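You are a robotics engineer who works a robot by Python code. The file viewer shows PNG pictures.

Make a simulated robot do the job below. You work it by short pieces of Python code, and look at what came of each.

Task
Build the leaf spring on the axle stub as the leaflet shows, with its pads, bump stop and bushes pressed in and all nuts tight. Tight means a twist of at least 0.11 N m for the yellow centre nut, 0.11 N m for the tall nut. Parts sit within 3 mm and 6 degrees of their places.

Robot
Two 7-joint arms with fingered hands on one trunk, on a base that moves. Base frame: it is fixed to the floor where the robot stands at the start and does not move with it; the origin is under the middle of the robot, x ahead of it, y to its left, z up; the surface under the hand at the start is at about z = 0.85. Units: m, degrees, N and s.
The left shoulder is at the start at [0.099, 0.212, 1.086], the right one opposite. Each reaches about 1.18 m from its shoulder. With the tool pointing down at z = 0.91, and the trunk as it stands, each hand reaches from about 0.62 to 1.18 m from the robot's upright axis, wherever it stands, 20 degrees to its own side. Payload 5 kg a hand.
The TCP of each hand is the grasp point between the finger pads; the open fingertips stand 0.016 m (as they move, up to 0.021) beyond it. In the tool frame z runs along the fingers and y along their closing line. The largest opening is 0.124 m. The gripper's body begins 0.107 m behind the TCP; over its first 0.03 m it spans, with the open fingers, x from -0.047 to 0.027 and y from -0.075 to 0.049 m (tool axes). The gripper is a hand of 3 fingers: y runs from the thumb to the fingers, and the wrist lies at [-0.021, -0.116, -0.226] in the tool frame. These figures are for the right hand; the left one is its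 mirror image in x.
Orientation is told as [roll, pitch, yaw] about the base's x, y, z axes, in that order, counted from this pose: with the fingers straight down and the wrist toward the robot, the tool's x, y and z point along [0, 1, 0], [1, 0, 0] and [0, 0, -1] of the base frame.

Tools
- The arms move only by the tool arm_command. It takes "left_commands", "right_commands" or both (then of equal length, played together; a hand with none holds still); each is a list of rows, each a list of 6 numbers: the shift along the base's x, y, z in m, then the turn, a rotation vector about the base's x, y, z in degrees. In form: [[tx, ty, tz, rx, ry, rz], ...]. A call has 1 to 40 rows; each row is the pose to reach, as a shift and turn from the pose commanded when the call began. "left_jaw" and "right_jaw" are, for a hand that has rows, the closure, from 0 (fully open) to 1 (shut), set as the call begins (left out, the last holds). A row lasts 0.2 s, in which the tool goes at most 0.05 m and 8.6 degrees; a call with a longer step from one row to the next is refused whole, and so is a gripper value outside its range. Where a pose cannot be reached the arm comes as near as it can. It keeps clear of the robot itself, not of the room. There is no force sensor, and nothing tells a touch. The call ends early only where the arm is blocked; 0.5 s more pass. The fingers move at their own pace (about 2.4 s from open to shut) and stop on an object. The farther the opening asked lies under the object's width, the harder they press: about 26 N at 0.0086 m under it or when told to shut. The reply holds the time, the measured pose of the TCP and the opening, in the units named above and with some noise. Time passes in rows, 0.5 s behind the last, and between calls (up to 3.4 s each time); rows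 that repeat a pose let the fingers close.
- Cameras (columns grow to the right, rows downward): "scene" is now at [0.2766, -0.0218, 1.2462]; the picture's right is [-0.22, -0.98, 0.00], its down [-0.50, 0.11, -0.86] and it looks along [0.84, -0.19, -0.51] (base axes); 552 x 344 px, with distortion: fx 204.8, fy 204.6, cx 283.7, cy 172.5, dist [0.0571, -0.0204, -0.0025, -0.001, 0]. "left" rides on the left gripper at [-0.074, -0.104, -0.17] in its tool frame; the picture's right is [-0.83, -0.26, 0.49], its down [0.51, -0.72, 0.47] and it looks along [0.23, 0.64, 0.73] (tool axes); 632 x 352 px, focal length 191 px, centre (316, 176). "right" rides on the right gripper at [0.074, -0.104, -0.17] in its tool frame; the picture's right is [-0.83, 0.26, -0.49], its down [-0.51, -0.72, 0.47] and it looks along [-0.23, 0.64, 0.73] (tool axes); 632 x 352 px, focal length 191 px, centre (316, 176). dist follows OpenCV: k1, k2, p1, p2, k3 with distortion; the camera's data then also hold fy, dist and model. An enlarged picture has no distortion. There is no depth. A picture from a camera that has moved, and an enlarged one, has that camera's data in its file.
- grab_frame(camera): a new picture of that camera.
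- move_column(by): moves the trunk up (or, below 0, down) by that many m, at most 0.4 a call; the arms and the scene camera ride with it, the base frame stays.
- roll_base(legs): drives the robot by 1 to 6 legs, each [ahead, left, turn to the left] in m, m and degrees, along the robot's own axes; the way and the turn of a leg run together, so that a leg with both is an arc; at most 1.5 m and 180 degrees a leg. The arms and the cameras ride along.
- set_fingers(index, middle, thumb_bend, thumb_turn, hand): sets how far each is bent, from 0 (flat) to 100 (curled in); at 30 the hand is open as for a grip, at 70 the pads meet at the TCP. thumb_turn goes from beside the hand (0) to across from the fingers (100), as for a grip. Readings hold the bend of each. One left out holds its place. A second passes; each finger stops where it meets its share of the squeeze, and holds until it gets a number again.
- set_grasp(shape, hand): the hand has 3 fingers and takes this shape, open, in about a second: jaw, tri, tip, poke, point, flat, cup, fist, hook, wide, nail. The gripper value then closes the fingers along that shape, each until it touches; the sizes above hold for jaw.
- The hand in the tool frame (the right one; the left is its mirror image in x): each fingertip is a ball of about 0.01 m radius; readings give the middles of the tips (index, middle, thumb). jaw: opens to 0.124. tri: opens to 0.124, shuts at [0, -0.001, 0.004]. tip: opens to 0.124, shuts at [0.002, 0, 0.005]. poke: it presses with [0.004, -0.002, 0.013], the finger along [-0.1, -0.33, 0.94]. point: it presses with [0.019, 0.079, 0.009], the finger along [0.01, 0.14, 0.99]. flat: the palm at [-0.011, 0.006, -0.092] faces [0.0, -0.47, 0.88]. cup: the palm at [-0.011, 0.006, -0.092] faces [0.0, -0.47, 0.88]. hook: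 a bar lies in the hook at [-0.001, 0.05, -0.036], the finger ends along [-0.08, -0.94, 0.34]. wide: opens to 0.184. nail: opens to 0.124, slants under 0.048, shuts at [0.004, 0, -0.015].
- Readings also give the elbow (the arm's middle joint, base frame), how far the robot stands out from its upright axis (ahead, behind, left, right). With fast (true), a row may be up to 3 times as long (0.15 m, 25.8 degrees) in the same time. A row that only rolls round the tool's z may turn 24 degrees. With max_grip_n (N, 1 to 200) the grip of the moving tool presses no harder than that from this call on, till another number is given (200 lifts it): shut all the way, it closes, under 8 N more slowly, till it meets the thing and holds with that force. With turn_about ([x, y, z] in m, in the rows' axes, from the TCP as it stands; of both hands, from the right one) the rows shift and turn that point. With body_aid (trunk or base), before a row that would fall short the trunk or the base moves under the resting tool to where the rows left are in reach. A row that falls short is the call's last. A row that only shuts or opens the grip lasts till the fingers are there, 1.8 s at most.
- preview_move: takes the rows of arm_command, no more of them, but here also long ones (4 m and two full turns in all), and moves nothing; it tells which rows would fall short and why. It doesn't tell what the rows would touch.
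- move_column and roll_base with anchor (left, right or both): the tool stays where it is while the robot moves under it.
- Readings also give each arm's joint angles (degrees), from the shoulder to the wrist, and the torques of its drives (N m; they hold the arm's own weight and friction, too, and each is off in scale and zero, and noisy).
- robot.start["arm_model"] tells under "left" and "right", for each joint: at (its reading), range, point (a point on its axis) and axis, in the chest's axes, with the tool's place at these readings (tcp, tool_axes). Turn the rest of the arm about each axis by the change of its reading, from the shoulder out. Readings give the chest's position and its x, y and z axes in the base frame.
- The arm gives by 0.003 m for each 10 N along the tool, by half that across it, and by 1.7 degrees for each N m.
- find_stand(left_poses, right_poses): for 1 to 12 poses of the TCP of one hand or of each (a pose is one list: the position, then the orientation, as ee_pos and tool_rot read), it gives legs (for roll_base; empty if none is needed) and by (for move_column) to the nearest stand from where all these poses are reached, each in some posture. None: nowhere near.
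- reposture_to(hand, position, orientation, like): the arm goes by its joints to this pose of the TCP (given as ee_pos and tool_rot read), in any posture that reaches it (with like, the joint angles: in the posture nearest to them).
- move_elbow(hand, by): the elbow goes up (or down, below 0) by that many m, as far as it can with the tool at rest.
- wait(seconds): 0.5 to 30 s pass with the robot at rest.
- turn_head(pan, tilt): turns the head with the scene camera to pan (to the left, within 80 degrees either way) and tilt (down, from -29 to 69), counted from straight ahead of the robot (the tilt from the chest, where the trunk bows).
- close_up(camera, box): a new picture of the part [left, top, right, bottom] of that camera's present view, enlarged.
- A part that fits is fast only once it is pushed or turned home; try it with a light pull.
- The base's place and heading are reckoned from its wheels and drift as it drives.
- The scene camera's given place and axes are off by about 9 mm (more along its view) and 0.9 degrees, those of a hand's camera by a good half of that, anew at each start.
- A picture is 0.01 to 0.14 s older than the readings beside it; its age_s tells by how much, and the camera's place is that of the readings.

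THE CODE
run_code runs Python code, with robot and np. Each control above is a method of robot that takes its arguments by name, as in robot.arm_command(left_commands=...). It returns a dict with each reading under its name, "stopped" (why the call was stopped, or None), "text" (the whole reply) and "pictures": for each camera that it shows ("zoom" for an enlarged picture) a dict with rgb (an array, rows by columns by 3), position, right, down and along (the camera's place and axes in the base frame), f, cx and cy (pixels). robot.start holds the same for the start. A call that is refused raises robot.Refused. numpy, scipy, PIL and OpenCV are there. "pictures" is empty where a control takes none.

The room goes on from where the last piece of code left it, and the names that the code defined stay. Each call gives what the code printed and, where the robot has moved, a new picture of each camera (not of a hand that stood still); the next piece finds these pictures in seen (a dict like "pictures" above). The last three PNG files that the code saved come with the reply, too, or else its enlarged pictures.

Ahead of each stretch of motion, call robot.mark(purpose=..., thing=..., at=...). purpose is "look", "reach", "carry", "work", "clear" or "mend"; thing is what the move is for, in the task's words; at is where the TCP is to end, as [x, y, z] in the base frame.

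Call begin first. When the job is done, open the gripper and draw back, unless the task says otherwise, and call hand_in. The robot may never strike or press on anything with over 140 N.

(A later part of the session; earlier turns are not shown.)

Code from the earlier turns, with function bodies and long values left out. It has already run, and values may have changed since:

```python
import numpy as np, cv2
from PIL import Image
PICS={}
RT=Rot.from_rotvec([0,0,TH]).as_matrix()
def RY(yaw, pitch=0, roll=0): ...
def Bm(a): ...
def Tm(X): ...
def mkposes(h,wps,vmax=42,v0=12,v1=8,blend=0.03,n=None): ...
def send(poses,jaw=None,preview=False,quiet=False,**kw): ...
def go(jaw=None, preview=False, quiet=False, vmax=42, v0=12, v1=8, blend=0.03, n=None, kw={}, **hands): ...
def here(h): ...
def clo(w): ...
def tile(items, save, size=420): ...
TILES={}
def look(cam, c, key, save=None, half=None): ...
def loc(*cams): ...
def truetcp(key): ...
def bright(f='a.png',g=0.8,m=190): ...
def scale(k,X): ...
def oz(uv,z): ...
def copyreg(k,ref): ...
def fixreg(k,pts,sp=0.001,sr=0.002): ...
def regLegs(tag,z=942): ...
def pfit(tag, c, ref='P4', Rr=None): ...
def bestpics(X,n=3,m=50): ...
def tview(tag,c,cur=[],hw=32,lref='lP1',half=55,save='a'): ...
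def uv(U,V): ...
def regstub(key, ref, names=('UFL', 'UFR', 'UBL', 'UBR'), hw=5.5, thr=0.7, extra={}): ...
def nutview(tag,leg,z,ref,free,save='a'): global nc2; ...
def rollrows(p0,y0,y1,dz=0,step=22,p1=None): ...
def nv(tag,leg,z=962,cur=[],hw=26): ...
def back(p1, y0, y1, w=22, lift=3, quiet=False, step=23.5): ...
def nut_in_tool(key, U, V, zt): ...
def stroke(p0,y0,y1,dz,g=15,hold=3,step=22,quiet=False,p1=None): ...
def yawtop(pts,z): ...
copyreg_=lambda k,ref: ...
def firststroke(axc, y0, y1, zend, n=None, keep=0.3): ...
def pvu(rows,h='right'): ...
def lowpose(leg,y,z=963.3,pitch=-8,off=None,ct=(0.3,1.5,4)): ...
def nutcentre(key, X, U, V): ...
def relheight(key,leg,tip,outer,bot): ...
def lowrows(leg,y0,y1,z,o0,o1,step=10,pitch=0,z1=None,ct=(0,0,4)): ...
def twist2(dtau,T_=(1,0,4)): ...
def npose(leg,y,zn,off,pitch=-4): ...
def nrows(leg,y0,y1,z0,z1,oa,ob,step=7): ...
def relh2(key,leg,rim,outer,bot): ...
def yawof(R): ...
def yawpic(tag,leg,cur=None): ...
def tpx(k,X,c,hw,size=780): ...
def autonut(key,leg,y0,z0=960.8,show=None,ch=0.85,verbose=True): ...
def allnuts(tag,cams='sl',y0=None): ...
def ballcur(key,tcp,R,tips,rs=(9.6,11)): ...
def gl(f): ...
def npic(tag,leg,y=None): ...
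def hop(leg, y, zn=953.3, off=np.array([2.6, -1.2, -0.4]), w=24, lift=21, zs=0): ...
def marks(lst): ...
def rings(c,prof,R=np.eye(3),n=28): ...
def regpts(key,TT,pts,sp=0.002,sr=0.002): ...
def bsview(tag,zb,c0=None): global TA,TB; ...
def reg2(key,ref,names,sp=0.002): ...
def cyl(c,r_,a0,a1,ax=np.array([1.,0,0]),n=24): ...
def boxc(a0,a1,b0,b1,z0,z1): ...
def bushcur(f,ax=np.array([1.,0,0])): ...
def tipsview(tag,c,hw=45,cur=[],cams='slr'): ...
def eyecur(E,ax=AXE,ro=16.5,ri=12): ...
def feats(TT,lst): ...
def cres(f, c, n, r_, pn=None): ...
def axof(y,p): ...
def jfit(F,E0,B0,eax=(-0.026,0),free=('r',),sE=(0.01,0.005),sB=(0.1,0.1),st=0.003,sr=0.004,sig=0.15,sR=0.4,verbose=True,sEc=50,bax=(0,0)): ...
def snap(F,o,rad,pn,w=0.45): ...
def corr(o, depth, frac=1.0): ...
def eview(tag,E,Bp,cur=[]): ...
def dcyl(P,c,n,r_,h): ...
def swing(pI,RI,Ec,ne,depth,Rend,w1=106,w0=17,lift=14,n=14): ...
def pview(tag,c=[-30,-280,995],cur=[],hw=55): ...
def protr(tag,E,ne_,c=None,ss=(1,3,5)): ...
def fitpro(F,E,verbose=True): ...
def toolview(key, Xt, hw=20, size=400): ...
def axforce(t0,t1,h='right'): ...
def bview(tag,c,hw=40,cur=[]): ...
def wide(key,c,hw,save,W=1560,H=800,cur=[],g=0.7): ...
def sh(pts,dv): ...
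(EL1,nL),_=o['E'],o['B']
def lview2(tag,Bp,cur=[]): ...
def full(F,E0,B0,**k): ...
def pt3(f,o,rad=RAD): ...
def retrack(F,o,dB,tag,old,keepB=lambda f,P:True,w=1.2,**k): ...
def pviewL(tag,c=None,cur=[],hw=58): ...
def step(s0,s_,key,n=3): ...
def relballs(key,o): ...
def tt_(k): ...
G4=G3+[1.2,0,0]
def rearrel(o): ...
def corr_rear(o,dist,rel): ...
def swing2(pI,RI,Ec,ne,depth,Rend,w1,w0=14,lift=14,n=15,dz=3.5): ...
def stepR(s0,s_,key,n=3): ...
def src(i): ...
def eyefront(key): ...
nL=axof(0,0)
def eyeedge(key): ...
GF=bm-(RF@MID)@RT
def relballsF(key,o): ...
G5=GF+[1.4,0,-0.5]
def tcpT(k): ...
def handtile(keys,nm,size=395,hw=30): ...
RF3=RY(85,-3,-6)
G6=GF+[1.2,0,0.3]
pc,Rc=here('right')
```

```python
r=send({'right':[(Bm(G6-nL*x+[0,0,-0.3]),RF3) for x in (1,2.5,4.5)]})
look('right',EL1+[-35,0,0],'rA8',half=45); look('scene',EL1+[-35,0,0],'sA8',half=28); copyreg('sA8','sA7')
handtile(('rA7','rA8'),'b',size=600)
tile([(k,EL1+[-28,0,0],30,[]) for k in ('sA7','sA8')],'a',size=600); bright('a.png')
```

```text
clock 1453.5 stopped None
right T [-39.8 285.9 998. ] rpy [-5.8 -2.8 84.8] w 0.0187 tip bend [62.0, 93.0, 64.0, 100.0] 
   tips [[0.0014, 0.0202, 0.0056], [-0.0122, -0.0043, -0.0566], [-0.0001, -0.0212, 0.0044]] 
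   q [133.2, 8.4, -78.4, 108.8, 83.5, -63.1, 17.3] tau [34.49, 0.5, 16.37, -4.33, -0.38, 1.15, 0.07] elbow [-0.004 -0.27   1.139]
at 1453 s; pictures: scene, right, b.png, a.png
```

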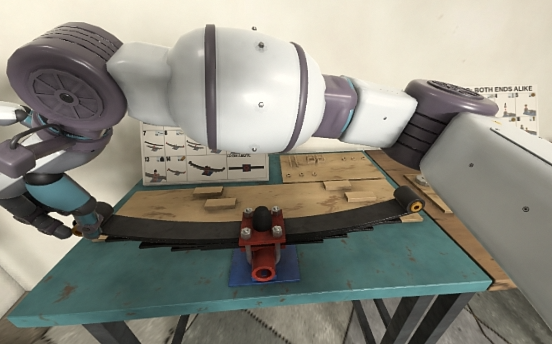

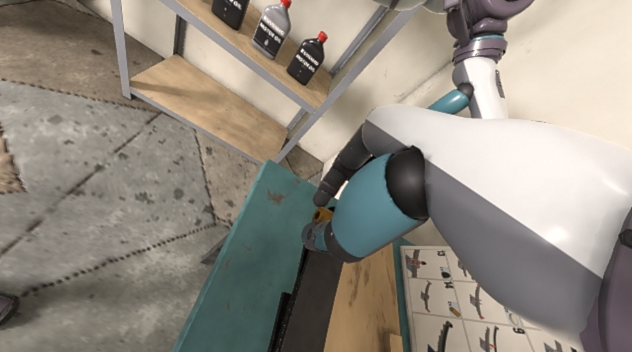

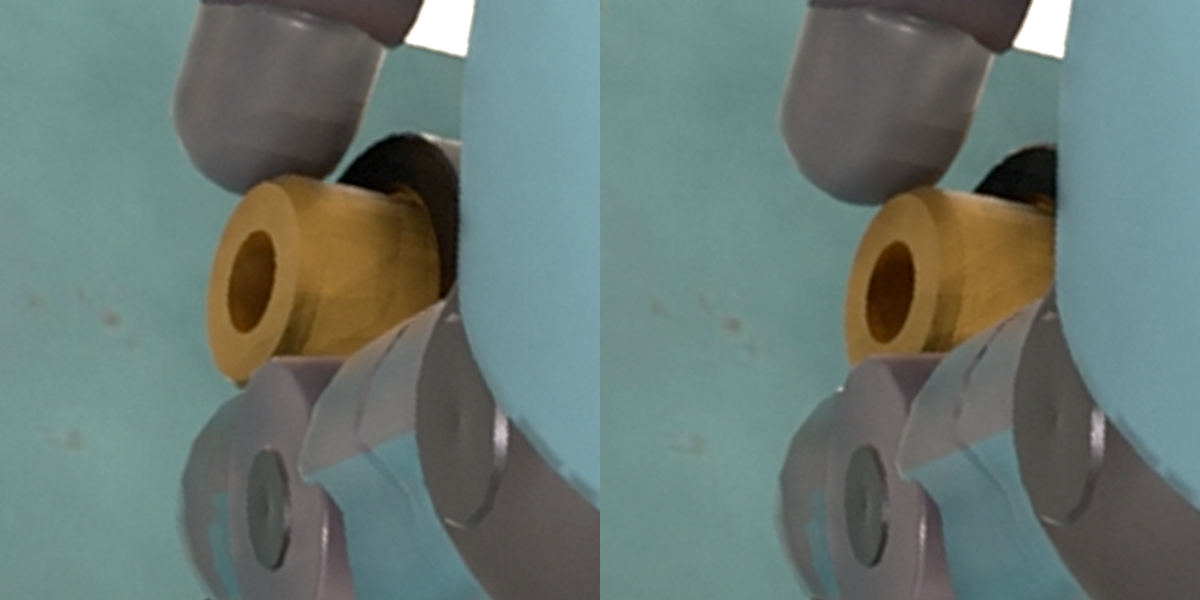

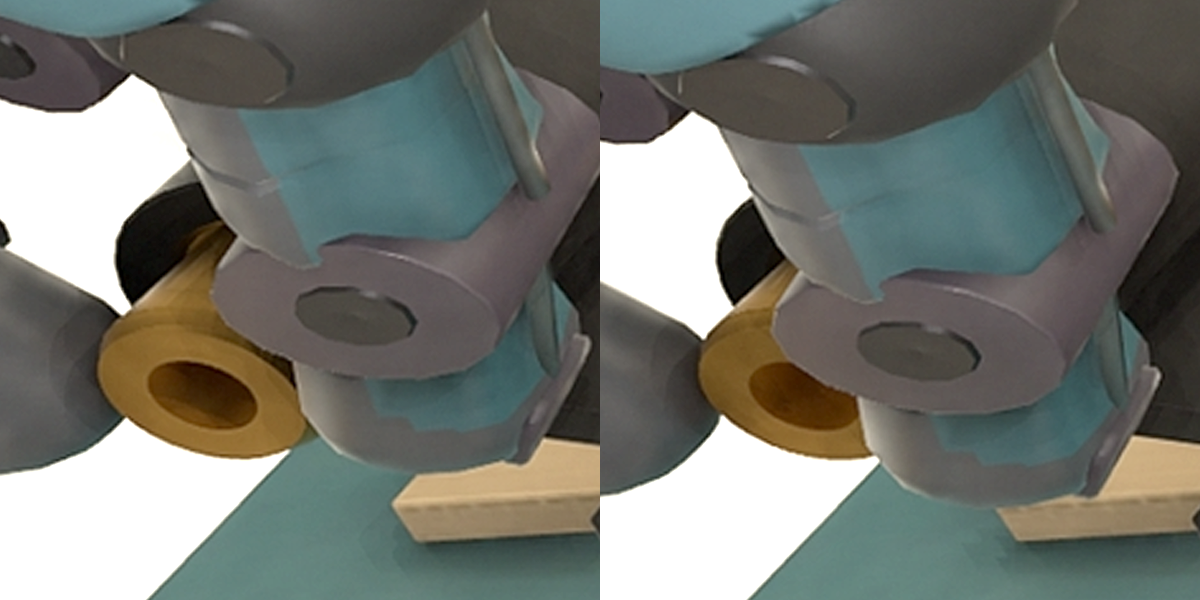

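```python
def refit(Fold,mp,o0,pn0=None,**kw):
    # project the old fit's feature points into new pictures, snap them to edges and fit again
    return None
look('left',EL1+[-20,0,0],'lA8',half=40); copyreg('lA8','lA3')
tile([(k,EL1+[-28,0,0],24,[]) for k in ('sA3','sA5','sA7','sA8')],'a',size=395); bright('a.png')
tile([(k,EL1+[-28,0,0],34,[]) for k in ('sA8','rA8')],'b',size=780); bright('b.png'); TA=dict(TILES)
TC,dv=wide('lA8',EL1+[-12,0,0],45,'c',H=700)
```

```text
at 1453 s; pictures: a.png, b.png, c.png
```

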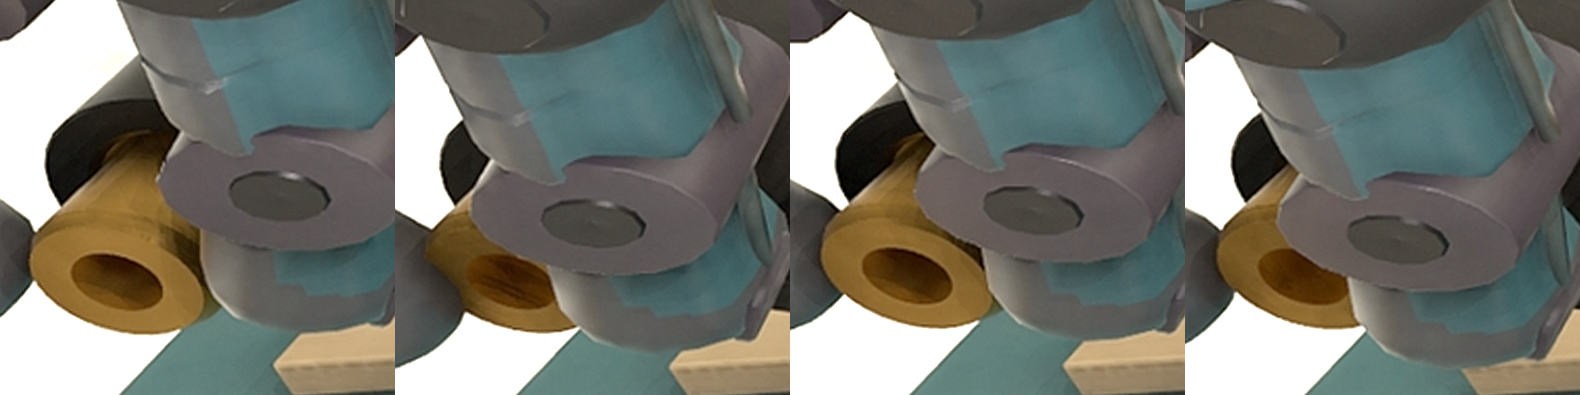

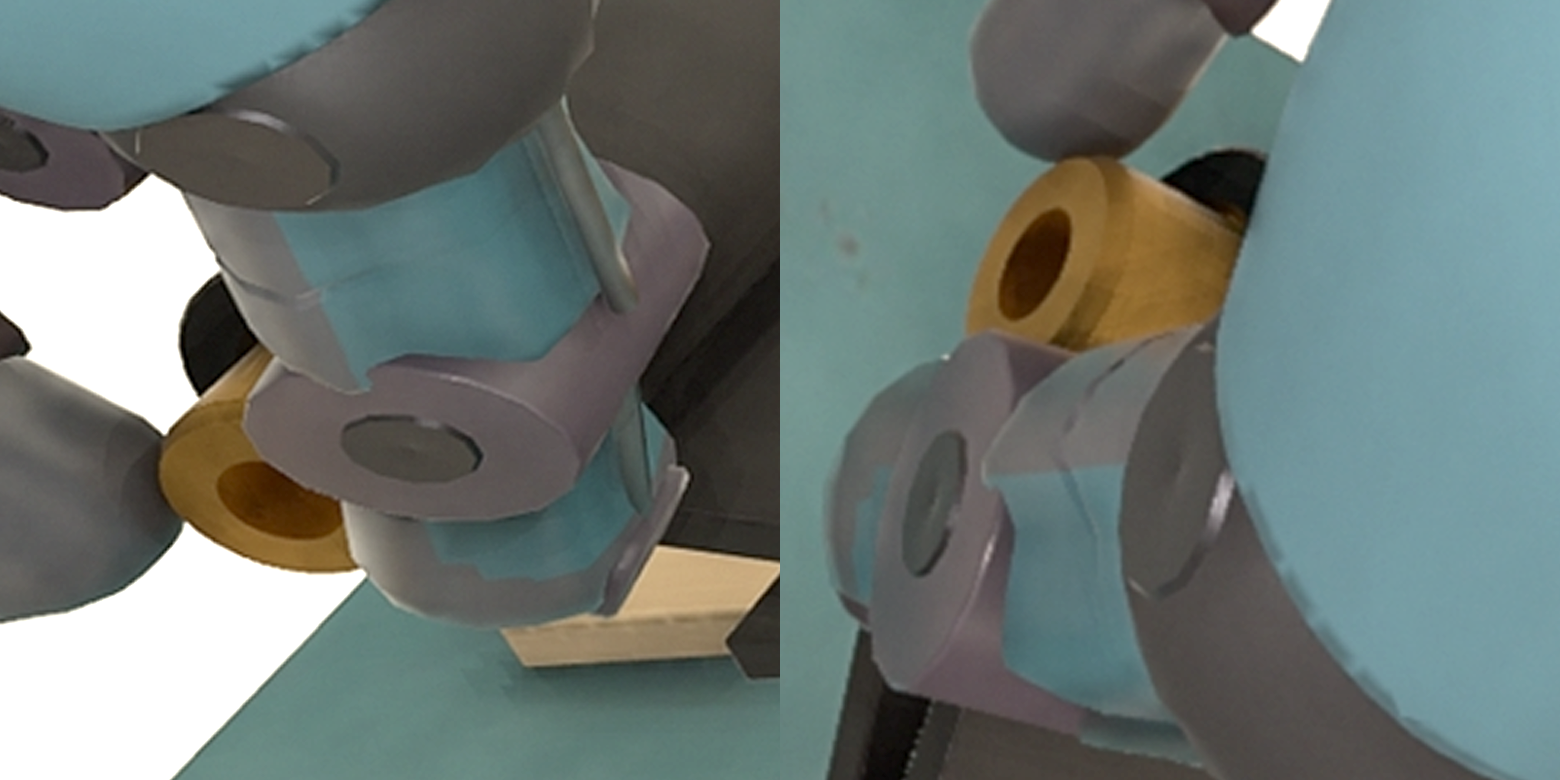

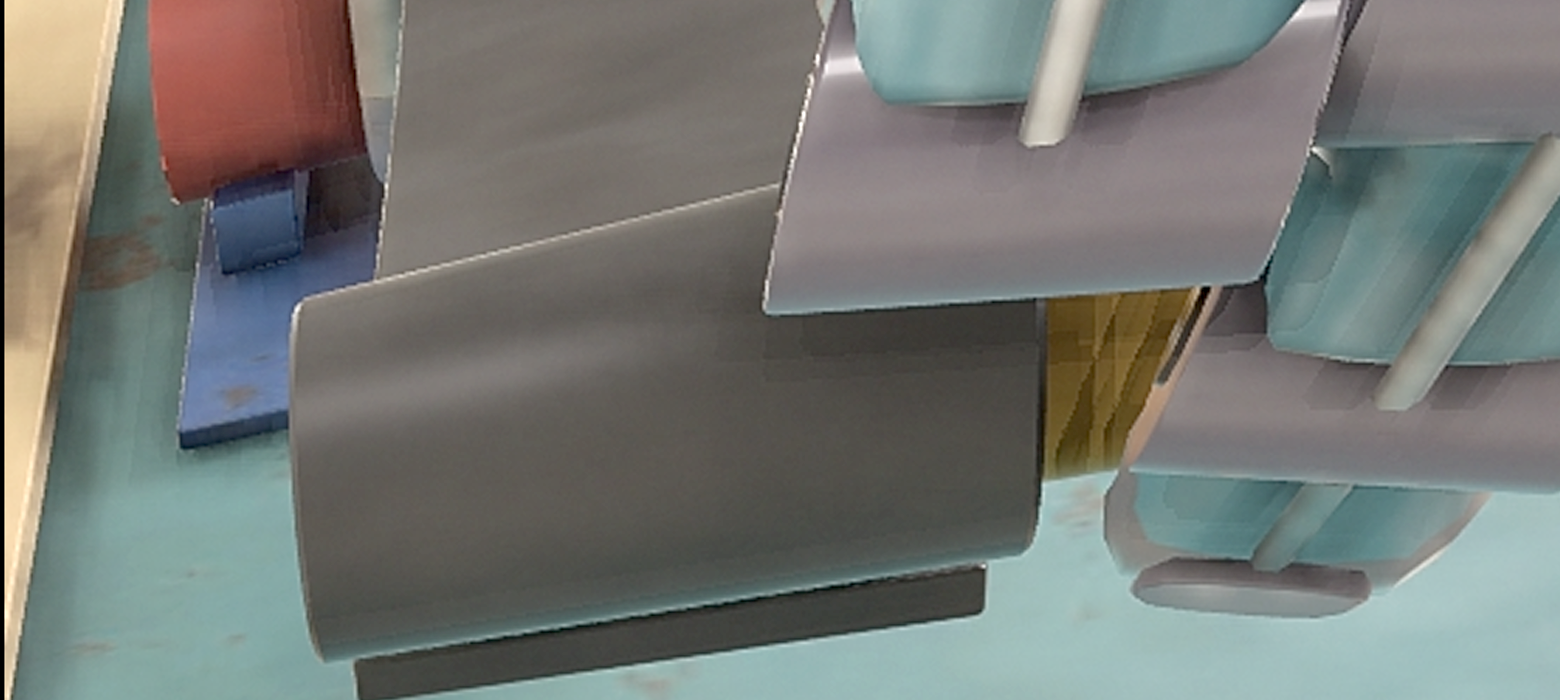

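```python
G7=G6+[0.1,0,-0.2]
r=send({'right':[(Bm(G6-nL*x+[0,0,-0.3]),RF3) for x in (4.5,3,1)]+[(Bm(G7),RF3)]},jaw={'right':clo(24)},quiet=True)
r=send({'right':[(Bm(G7),RF3)]},jaw={'right':clo(15)},max_grip_n=5)
look('right',EL1+[-35,0,0],'rA9',half=45); look('scene',EL1+[-35,0,0],'sA9',half=28); copyreg('sA9','sA7')
r=send({'right':[(Bm(G7-nL*x),RF3) for x in (0.8,1.8,3)]})
look('right',EL1+[-35,0,0],'rA10',half=45); look('scene',EL1+[-35,0,0],'sA10',half=28); copyreg('sA10','sA7')
handtile(('rA7','rA9','rA10'),'b',size=520)
tile([(k,EL1+[-28,0,0],26,[]) for k in ('sA7','sA9','sA10')],'a',size=520); bright('a.png')
```

```text
clock 1455.5 stopped None
right T [-34.9 287.3 999. ] rpy [-5.8 -2.9 84.8] w 0.0181 tip bend [63.0, 95.0, 64.0, 100.0] 
   tips [[0.0032, 0.0186, 0.0053], [-0.0123, -0.0026, -0.0611], [-0.001, -0.022, 0.0032]] 
   q [133.1, 8.4, -78.3, 108.1, 83.7, -63.1, 16.6] tau [34.44, 1.71, 16.29, -4.07, -0.47, 0.77, 0.05] elbow [-0.002 -0.271  1.136]
clock 1456.6 stopped None
right T [-38.  287.2 998.3] rpy [-5.8 -2.8 84.8] w 0.0175 tip bend [65.0, 99.0, 65.0, 100.0] 
   tips [[0.0032, 0.0171, 0.0053], [-0.0119, -0.0024, -0.0677], [-0.0006, -0.0177, 0.0032]] 
   q [134.1, 8.5, -78.7, 108.5, 84.2, -62.7, 17.1] tau [34.6, 1.34, 17.03, -3.15, -0.04, 1.16, 0.16] elbow [-0.001 -0.274  1.14 ]
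at 1457 s; pictures: scene, b.png, a.png
```

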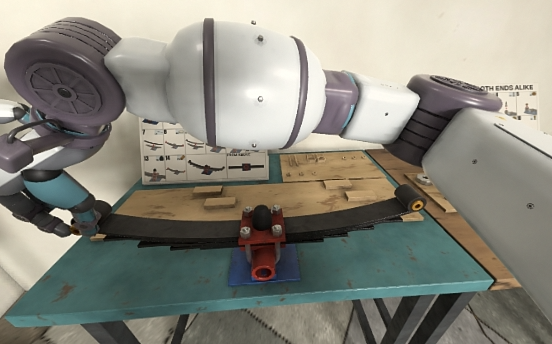

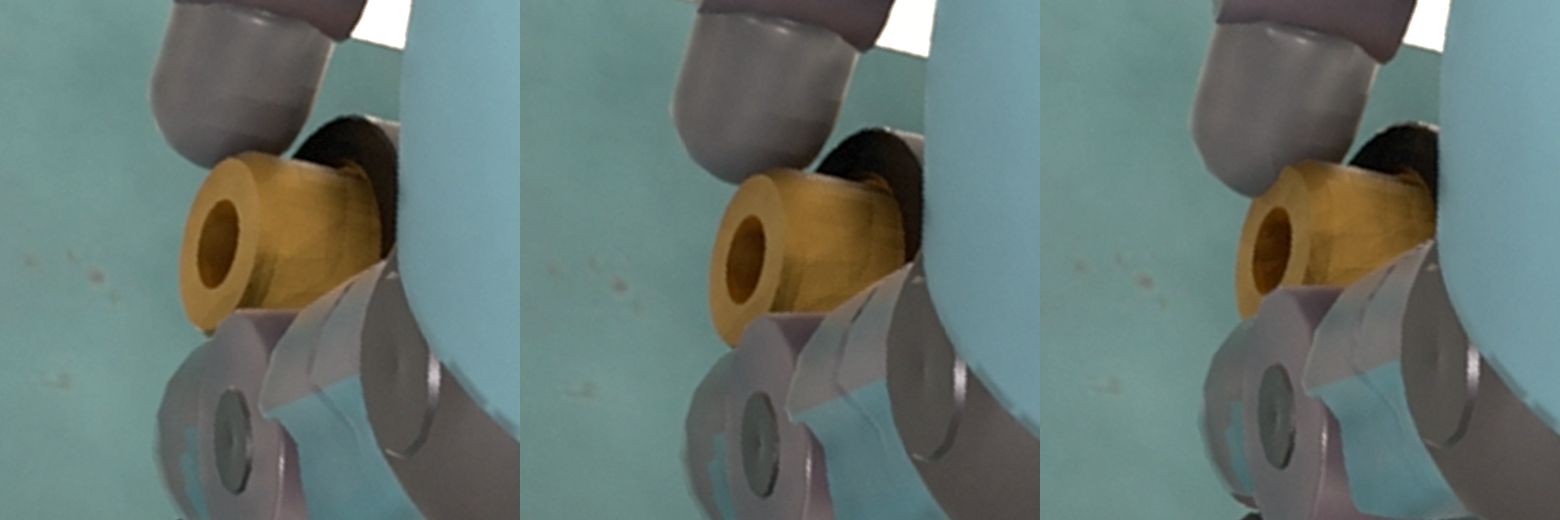

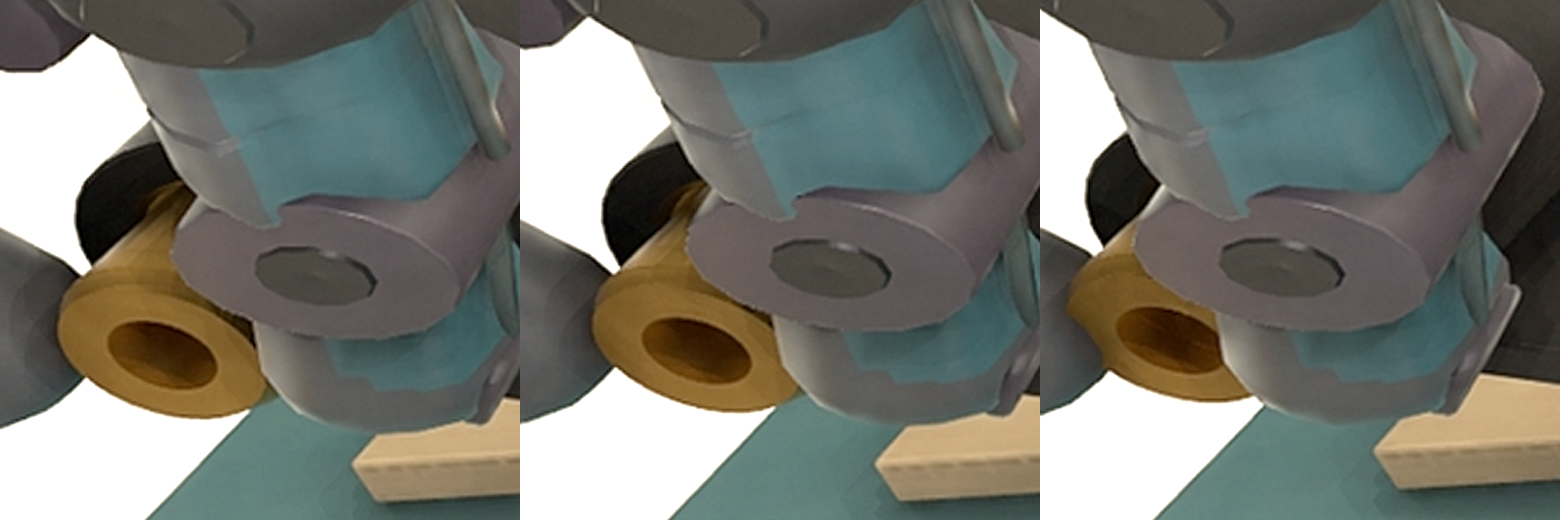

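```python
TI=np.array([-0.3,37.7,5.5]); TTh=np.array([0,-39.7,3.2]); EC=np.array([-3.1,285.3,993.6])
pc,Rc=here('right'); R33=RY(179.5,33); ballS=np.array([-50,284.6,991.3]); PI_=ballS-(R33@TI)@RT; print(PI_)
w=[(pc+[-6,0,10],Rc),(pc+[-4,0,36],RY(100,4,-4)),(PI_+[-6,0,26],RY(160,26,-1)),(PI_+[-3,0,6],R33),(PI_,R33)]
rows_=mkposes('right',[(Bm(p),R) for p,R in w],25,5,5,0.012); rows_=[(Bm(pc+[-1,0,0]),Rc)]+rows_
mn=[]
for i,(p,R) in enumerate(rows_):
    wd=min(56,15+10.4*(i+0.3)); m_=99
    for t_,r_ in (([1,wd/2+9.7,5.5],9.6),([0,-wd/2-11.7,3.2],11)):
        P=Tm(p)+(R@np.array(t_))@RT; m_=min(m_,dcyl(P,EC,nL,16.7,22)-r_,dcyl(P,EC-8*nL,nL,10.4,25)-r_)
    mn.append(float(round(m_,1)))
print(mn); pvu(rows_)
push=[]
for a_,pt in ((-47,32),(-43,30),(-39,27),(-36,23),(-33.5,20),(-31,18),(-28.5,18),(-26,18)):
    R=RY(179.5,pt); p=np.array([a_,284.5,990.9])-(R@TI)@RT; push.append((Bm(p),R)); P=p+(R@TTh)@RT
    print(a_,pt,round(dcyl(P,EC,nL,16.7,22)-11,1),round(dcyl(P,np.array([a_+9.6+25,285.3,993.3]),nL,10.4,25)-11,1))
```

```text
[ -21.3813  284.0502 1016.4456]
[-0.8, 4.9, 12.5, 18.4, 22.7, 26.0, 28.6, 28.9, 29.5, 29.2, 28.4, 27.6, 26.7, 25.7, 24.6, 23.6, 22.5, 21.4, 20.2, 19.1, 17.0, 13.4, 10.6, 8.9, 7.8, 6.4, 4.3]
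27 every row is in reach
-47 32 12.6 19.6
-43 30 10.7 17.6
-39 27 9.4 14.8
-36 23 9.2 11.4
-33.5 20 10.6 9.1
-31 18 13.0 7.9
-28.5 18 15.4 7.9
-26 18 17.8 7.9
at 1457 s; pictures: scene
```

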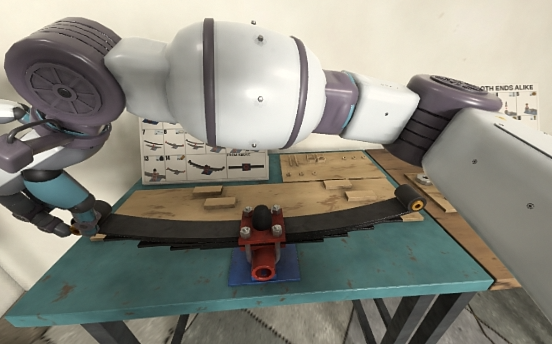

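```python
robot.mark(purpose='mend',thing='push the second orange bush through, to turn it round',at=list(push[-1][0]))
r=send({'right':rows_},jaw={'right':clo(56)},max_grip_n=30,quiet=True)
r=send({'right':push[:2]},quiet=True); tau0=np.array(r['right_joint torques'])
look('left',EL1+[-4,0,0],'lB0',half=46); copyreg('lB0','lS8'); look('right',EL1+[-28,0,0],'rB0',half=45)
wide('lB0',EL1+[-8,0,0],52,'c',H=600); tile([('rB0',EL1+[-28,0,0],28,[])],'a',size=600); bright('a.png')
```

```text
at 1465 s; pictures: scene, right, c.png, a.png
```

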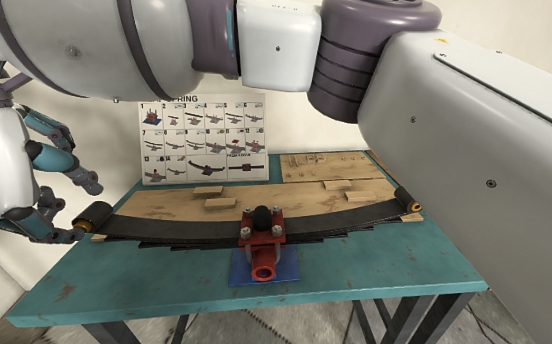

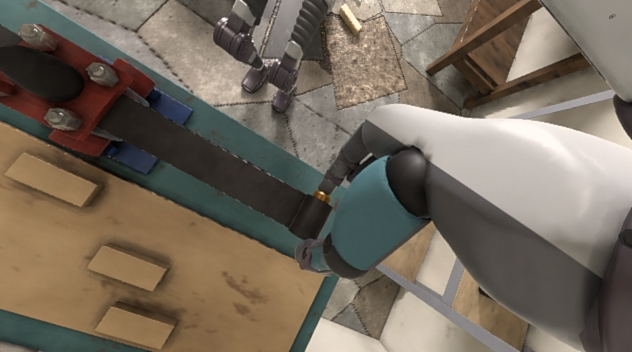

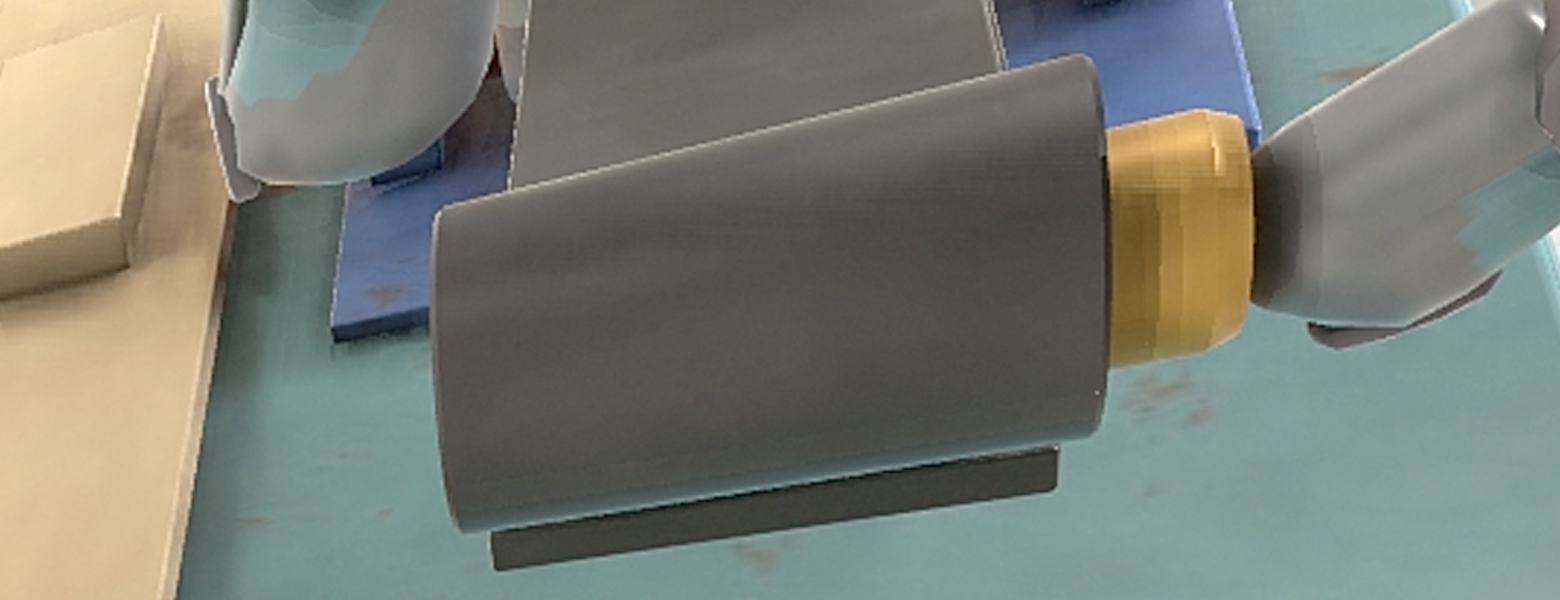

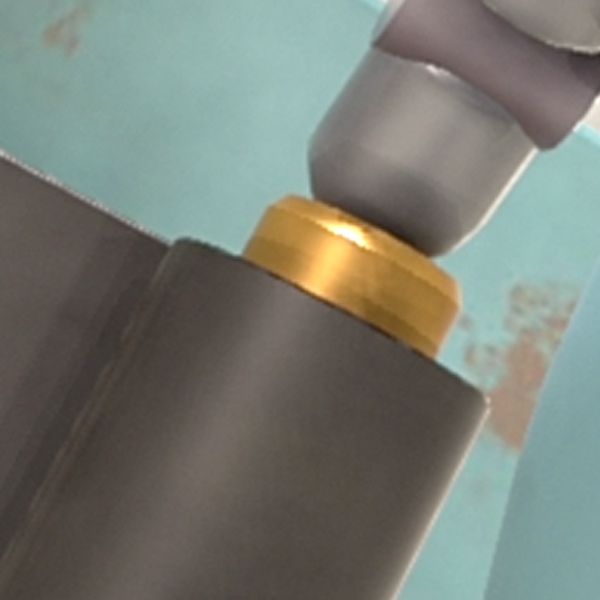

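```python
r=send({'right':push[2:5]},quiet=True); print(r['right_joint torques'],tau0,round(axforce(tau0,r['right_joint torques']),1))
look('left',EL1+[-4,0,0],'lB1',half=46); copyreg('lB1','lS8'); print(eyeedge('lB1'))
wide('lB1',EL1+[-3,0,0],52,'c',H=600)
```

```text
[36.45, 6.17, 14.78, -4.07, 0.46, -0.42, 0.07] [35.04  8.74 14.93 -4.5   0.14 -0.31  0.09] -1.5
[-24.44  24.33]
at 1466 s; pictures: scene, right, c.png
```

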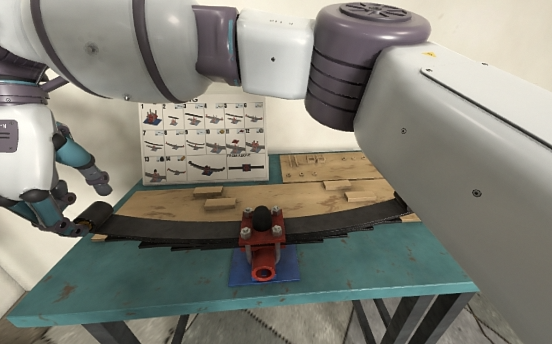

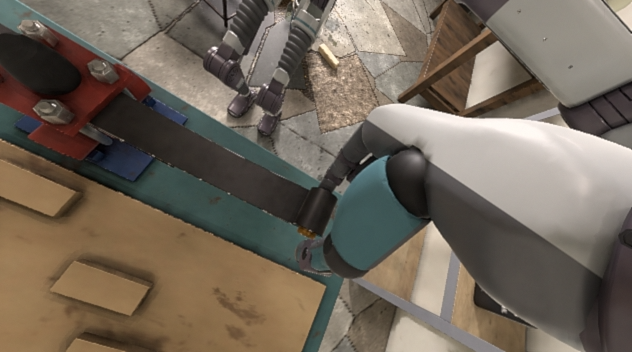

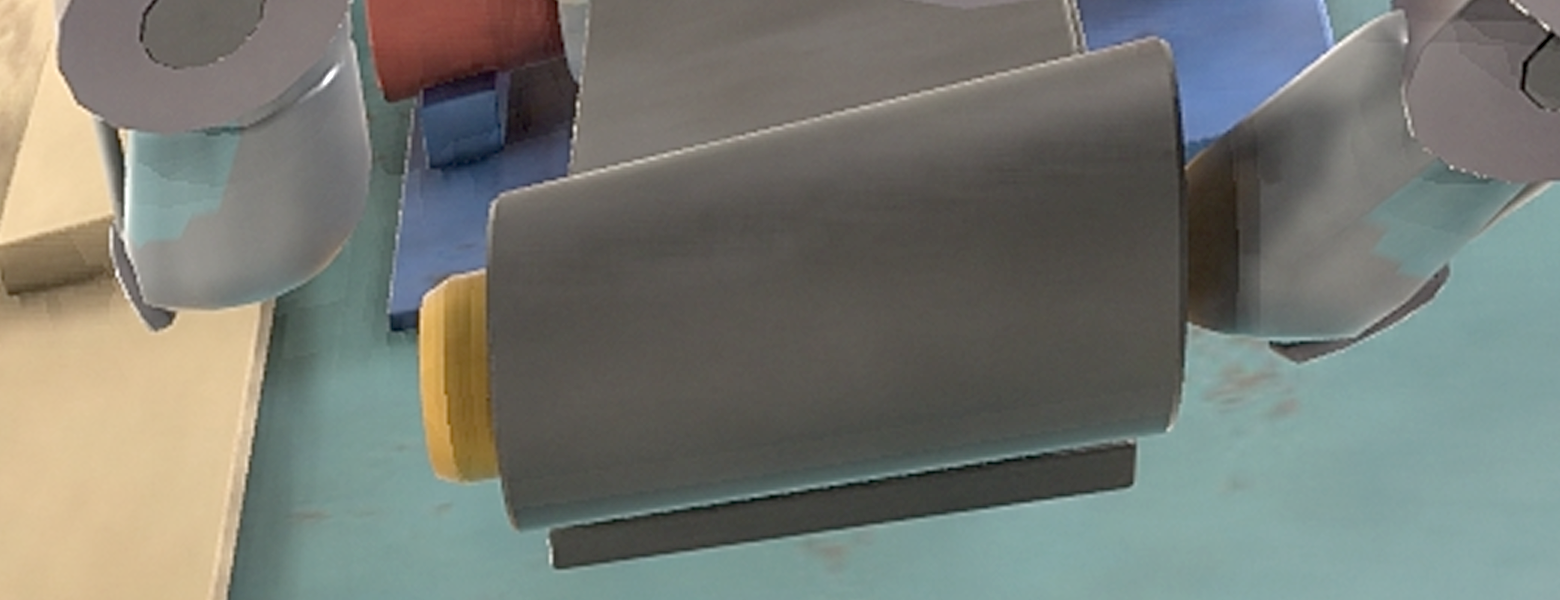

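```python
R18=RY(179.5,18)
r=send({'right':push[5:6]},quiet=True); tau0=np.array(r['right_joint torques'])
r=send({'right':[(p+np.array([0,0,0.0005]),R) for p,R in push[6:]]},quiet=True); print(r['right_joint torques'],tau0,round(axforce(tau0,r['right_joint torques']),1))
look('left',EL1+[-4,0,0],'lB2',half=46); copyreg('lB2','lS8'); print(eyeedge('lB2'))
wide('lB2',EL1+[-3,0,0],52,'c',H=600); wide('lT1',EL1+[4.5,0,0],52,'b',H=600)
```

```text
[36.93, 6.8, 14.13, -6.35, 0.23, -0.44, -0.07] [37.36  5.67 14.86 -4.59  0.51 -0.34  0.09] 1.7
[-24.1   24.09]
at 1467 s; pictures: scene, right, c.png, b.png
```

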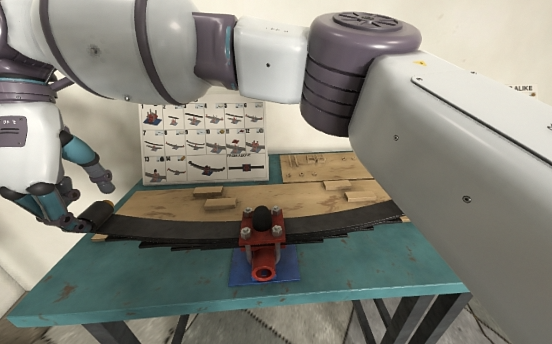

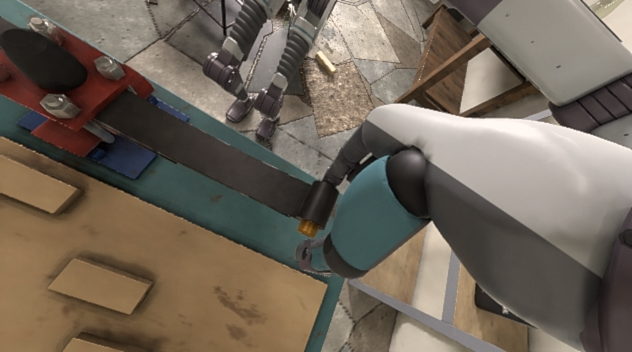

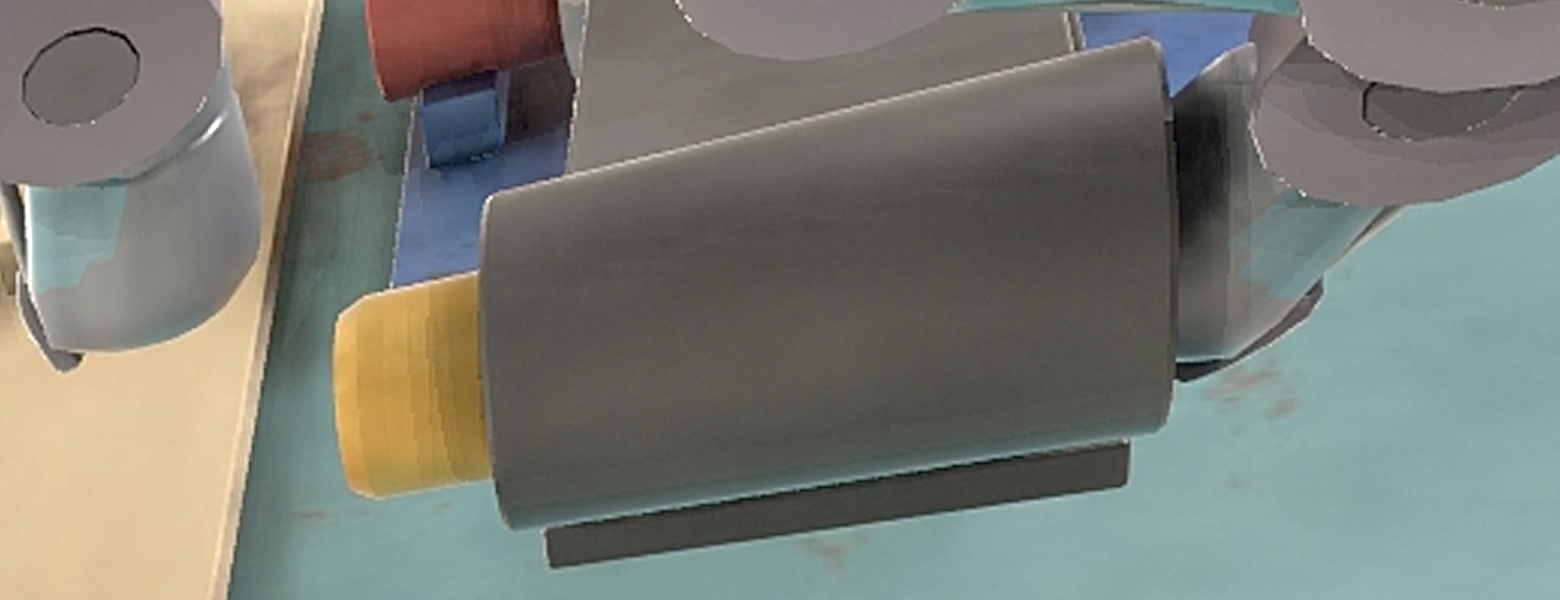

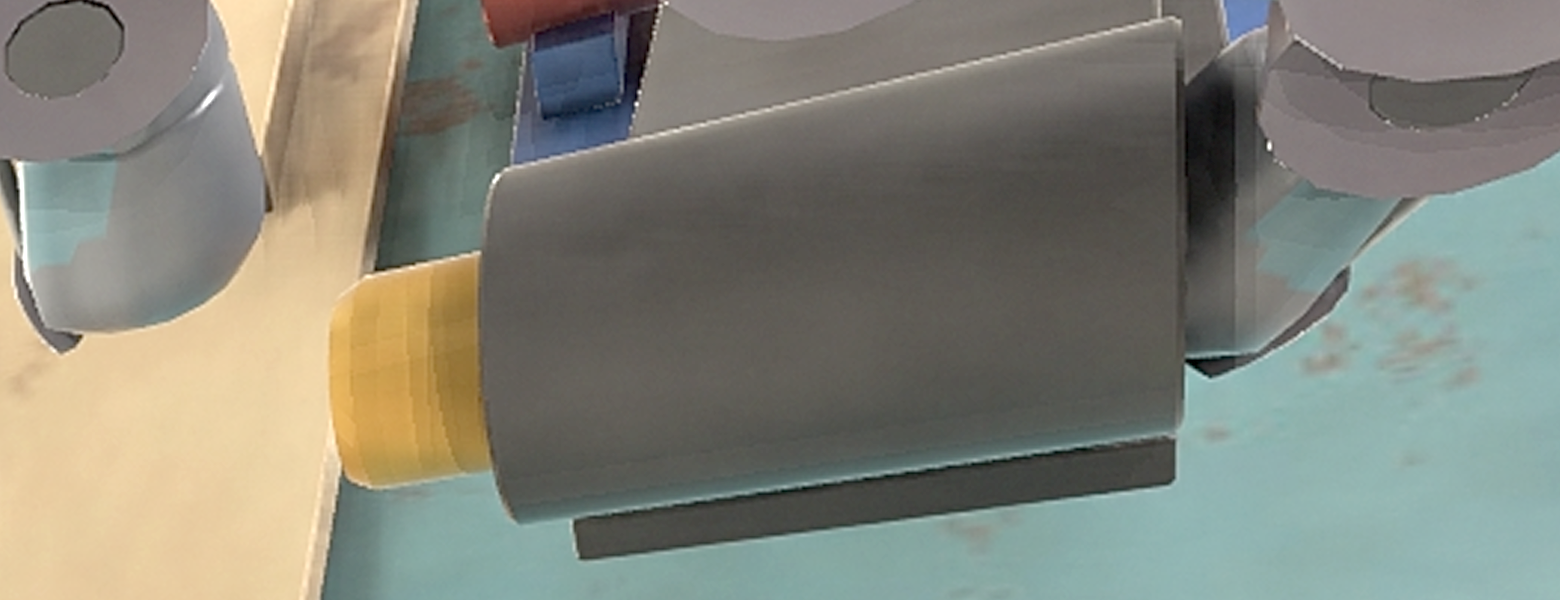

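```python
pc,Rc=here('right'); RR3=RY(88.6,-3,5); GR5=G4+[-1.3-7.5,-0.6+0.9,0]; GR4=GR5+[1.0,0,0]; print(GR5)
EC=np.array([-2.4,285.3,993.6])
w=[(pc-nL*13+[0,0,3],Rc),(pc-nL*17+[0,0,36],RY(172,16)),([12,286,1050],RY(125,6,2)),(GR4+[4,0,42],RR3),(GR4+[2,0,22],RR3)]
rows_=mkposes('right',[(Bm(p),R) for p,R in w],25,6,6,0.012); mn=99
for p,R in rows_[2:]:
    for t_,r_ in ((TI,9.6),(TTh,11)):
        P=Tm(p)+(R@np.array(t_))@RT; mn=min(mn,dcyl(P,EC,nL,16.7,22)-r_,dcyl(P,EC+11*nL,nL,10.4,25)-r_)
print('min clearance',mn)
if pvu(rows_) and mn>2:
    r=send({'right':rows_},quiet=True)
    r=go(right=[(GR4,RR3)],jaw={'right':clo(29)},vmax=6,v0=3,v1=4)
    loc('scene'); look('scene',EL1+[18,0,0],'sB3',half=28); look('right',EL1+[25,0,0],'rB3',half=45); look('left',EL1+[18,0,0],'lB3',half=42); copyreg('lB3','lS8')
    handtile(('rS2','rB3','rS3'),'b',size=520); wide('lB3',EL1+[10,0,0],45,'c',H=600); wide('lS2',EL1+[17.5,0,0],45,'a',H=600)
```

```text
[ 29.8921 286.3101 997.4008]
min clearance 9.716016758055671
25 every row is in reach
clock 1474.4 stopped None
right T [ 30.9 287.6 998.4] rpy [ 5.1 -2.7 88.6] w 0.0305 tip bend [61.0, 93.0, 60.0, 100.0] 
   tips [[0.002, 0.023, 0.0051], [-0.0133, -0.004, -0.0559], [-0.0001, -0.0249, 0.0034]] 
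   q [149.1, 8.3, -99.6, 93.1, 124.9, -44.7, -12.0] tau [39.1, 5.18, 16.18, -6.89, 0.34, 1.08, 0.16] elbow [-0.032 -0.271  1.256]
autoreg [('scene', 56)]
at 1474 s; pictures: scene, right, b.png, c.png, a.png
```

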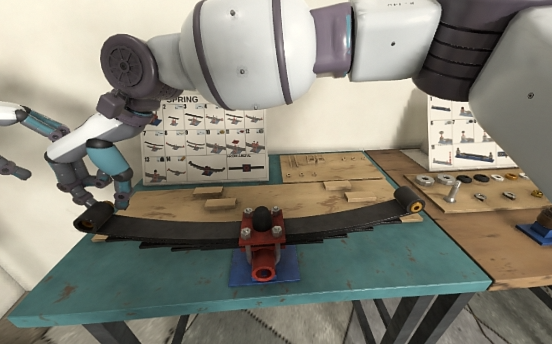

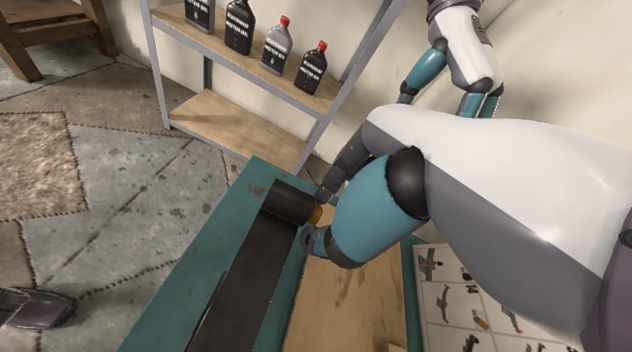

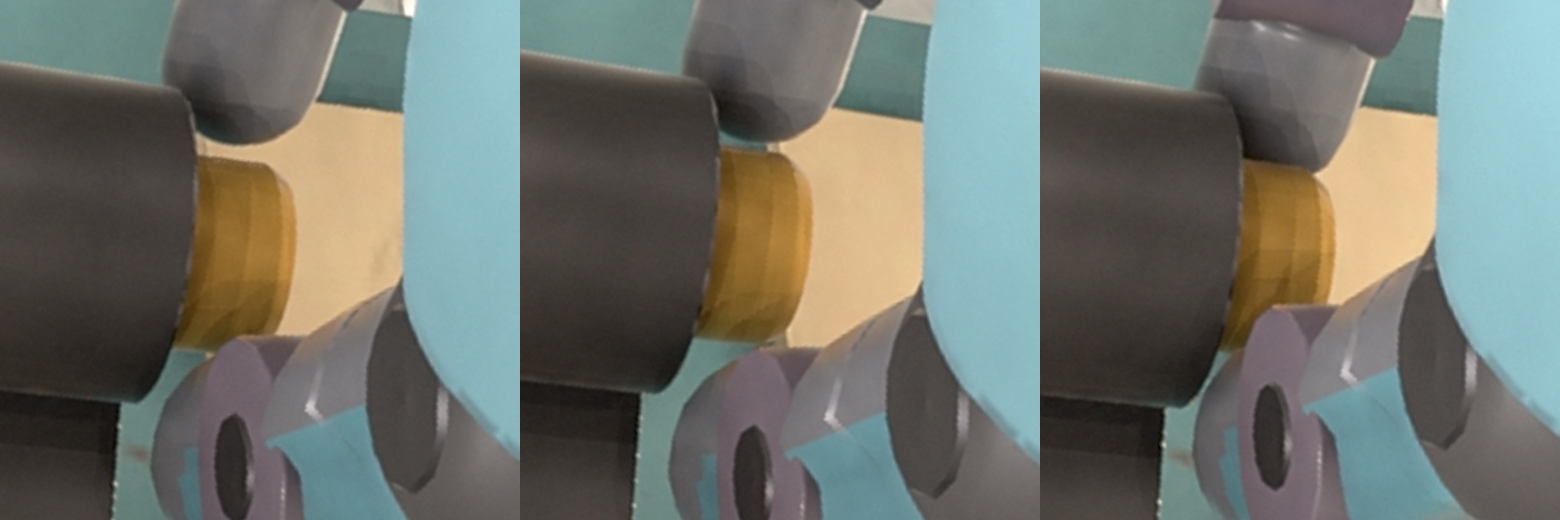

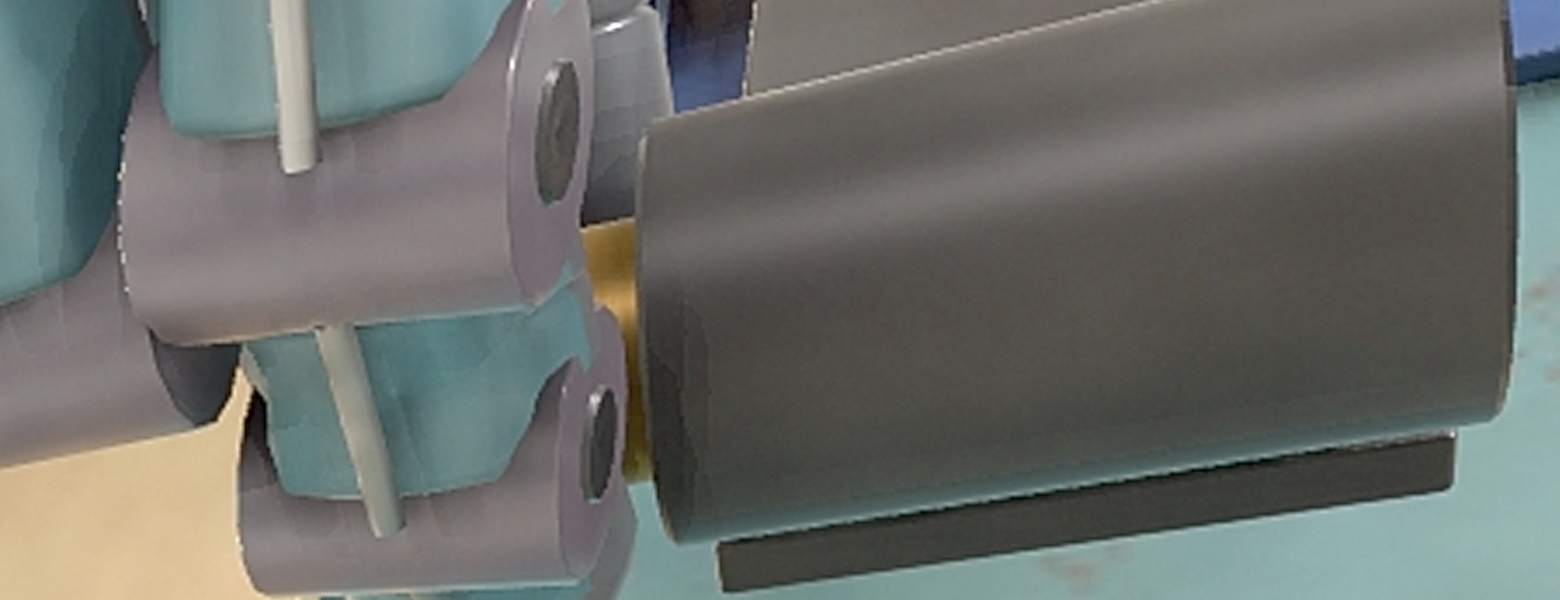

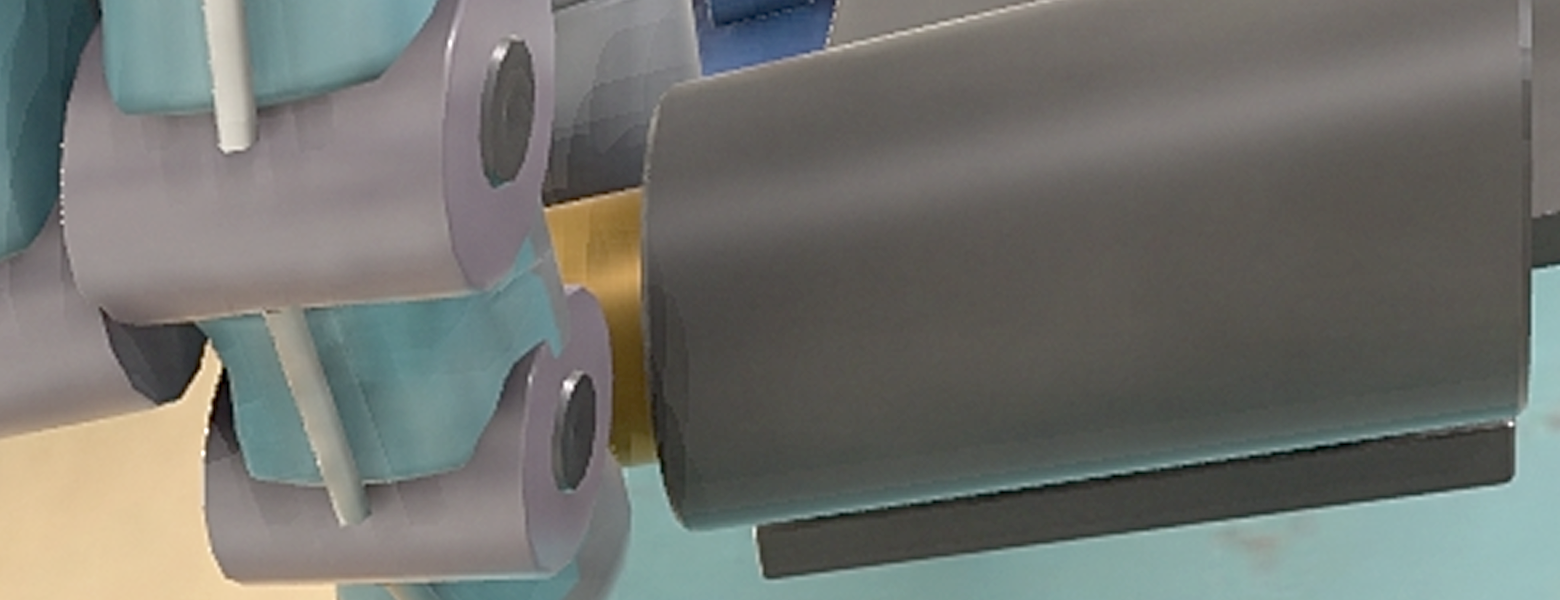

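```python
GR5=GR4+[-1.5,0.3,0]
robot.mark(purpose='mend',thing='draw the second orange bush out of the left eye',at=list(Bm(GR5+20*nL)))
r=send({'right':[(Bm(GR5),RR3)]},quiet=True)
r=send({'right':[(Bm(GR5),RR3)]},jaw={'right':1.0},max_grip_n=3)
look('right',EL1+[25,0,0],'rB4',half=45)
r=send({'right':[(Bm(GR5+nL*x),RR3) for x in (1.5,3.5,5)]})
look('right',EL1+[25,0,0],'rB5',half=45)
handtile(('rS3','rB4','rS4','rB5'),'b',size=395)
```

```text
clock 1476.4 stopped None
right T [ 29.4 288.  998.2] rpy [ 5.1 -2.7 88.5] w 0.0221 tip bend [64.0, 94.0, 62.0, 100.0] 
   tips [[0.0023, 0.0176, 0.0048], [-0.0116, -0.0027, -0.06], [0.0004, -0.0232, 0.004]] 
   q [149.2, 8.1, -99.6, 93.2, 124.8, -44.5, -11.7] tau [38.12, 4.83, 16.79, -6.89, 0.66, 0.68, 0.25] elbow [-0.034 -0.266  1.254]
clock 1477.5 stopped None
right T [ 33.8 287.6 998.5] rpy [ 5.1 -2.7 88.6] w 0.0204 tip bend [65.0, 97.0, 63.0, 100.0] 
   tips [[0.0041, 0.017, 0.0051], [-0.0135, -0.0037, -0.0642], [0.0011, -0.021, 0.0036]] 
   q [148.8, 8.2, -99.3, 92.6, 124.9, -45.1, -12.2] tau [37.18, 5.43, 16.82, -6.58, 0.39, 1.13, 0.25] elbow [-0.031 -0.269  1.253]
at 1478 s; pictures: scene, right, b.png
```

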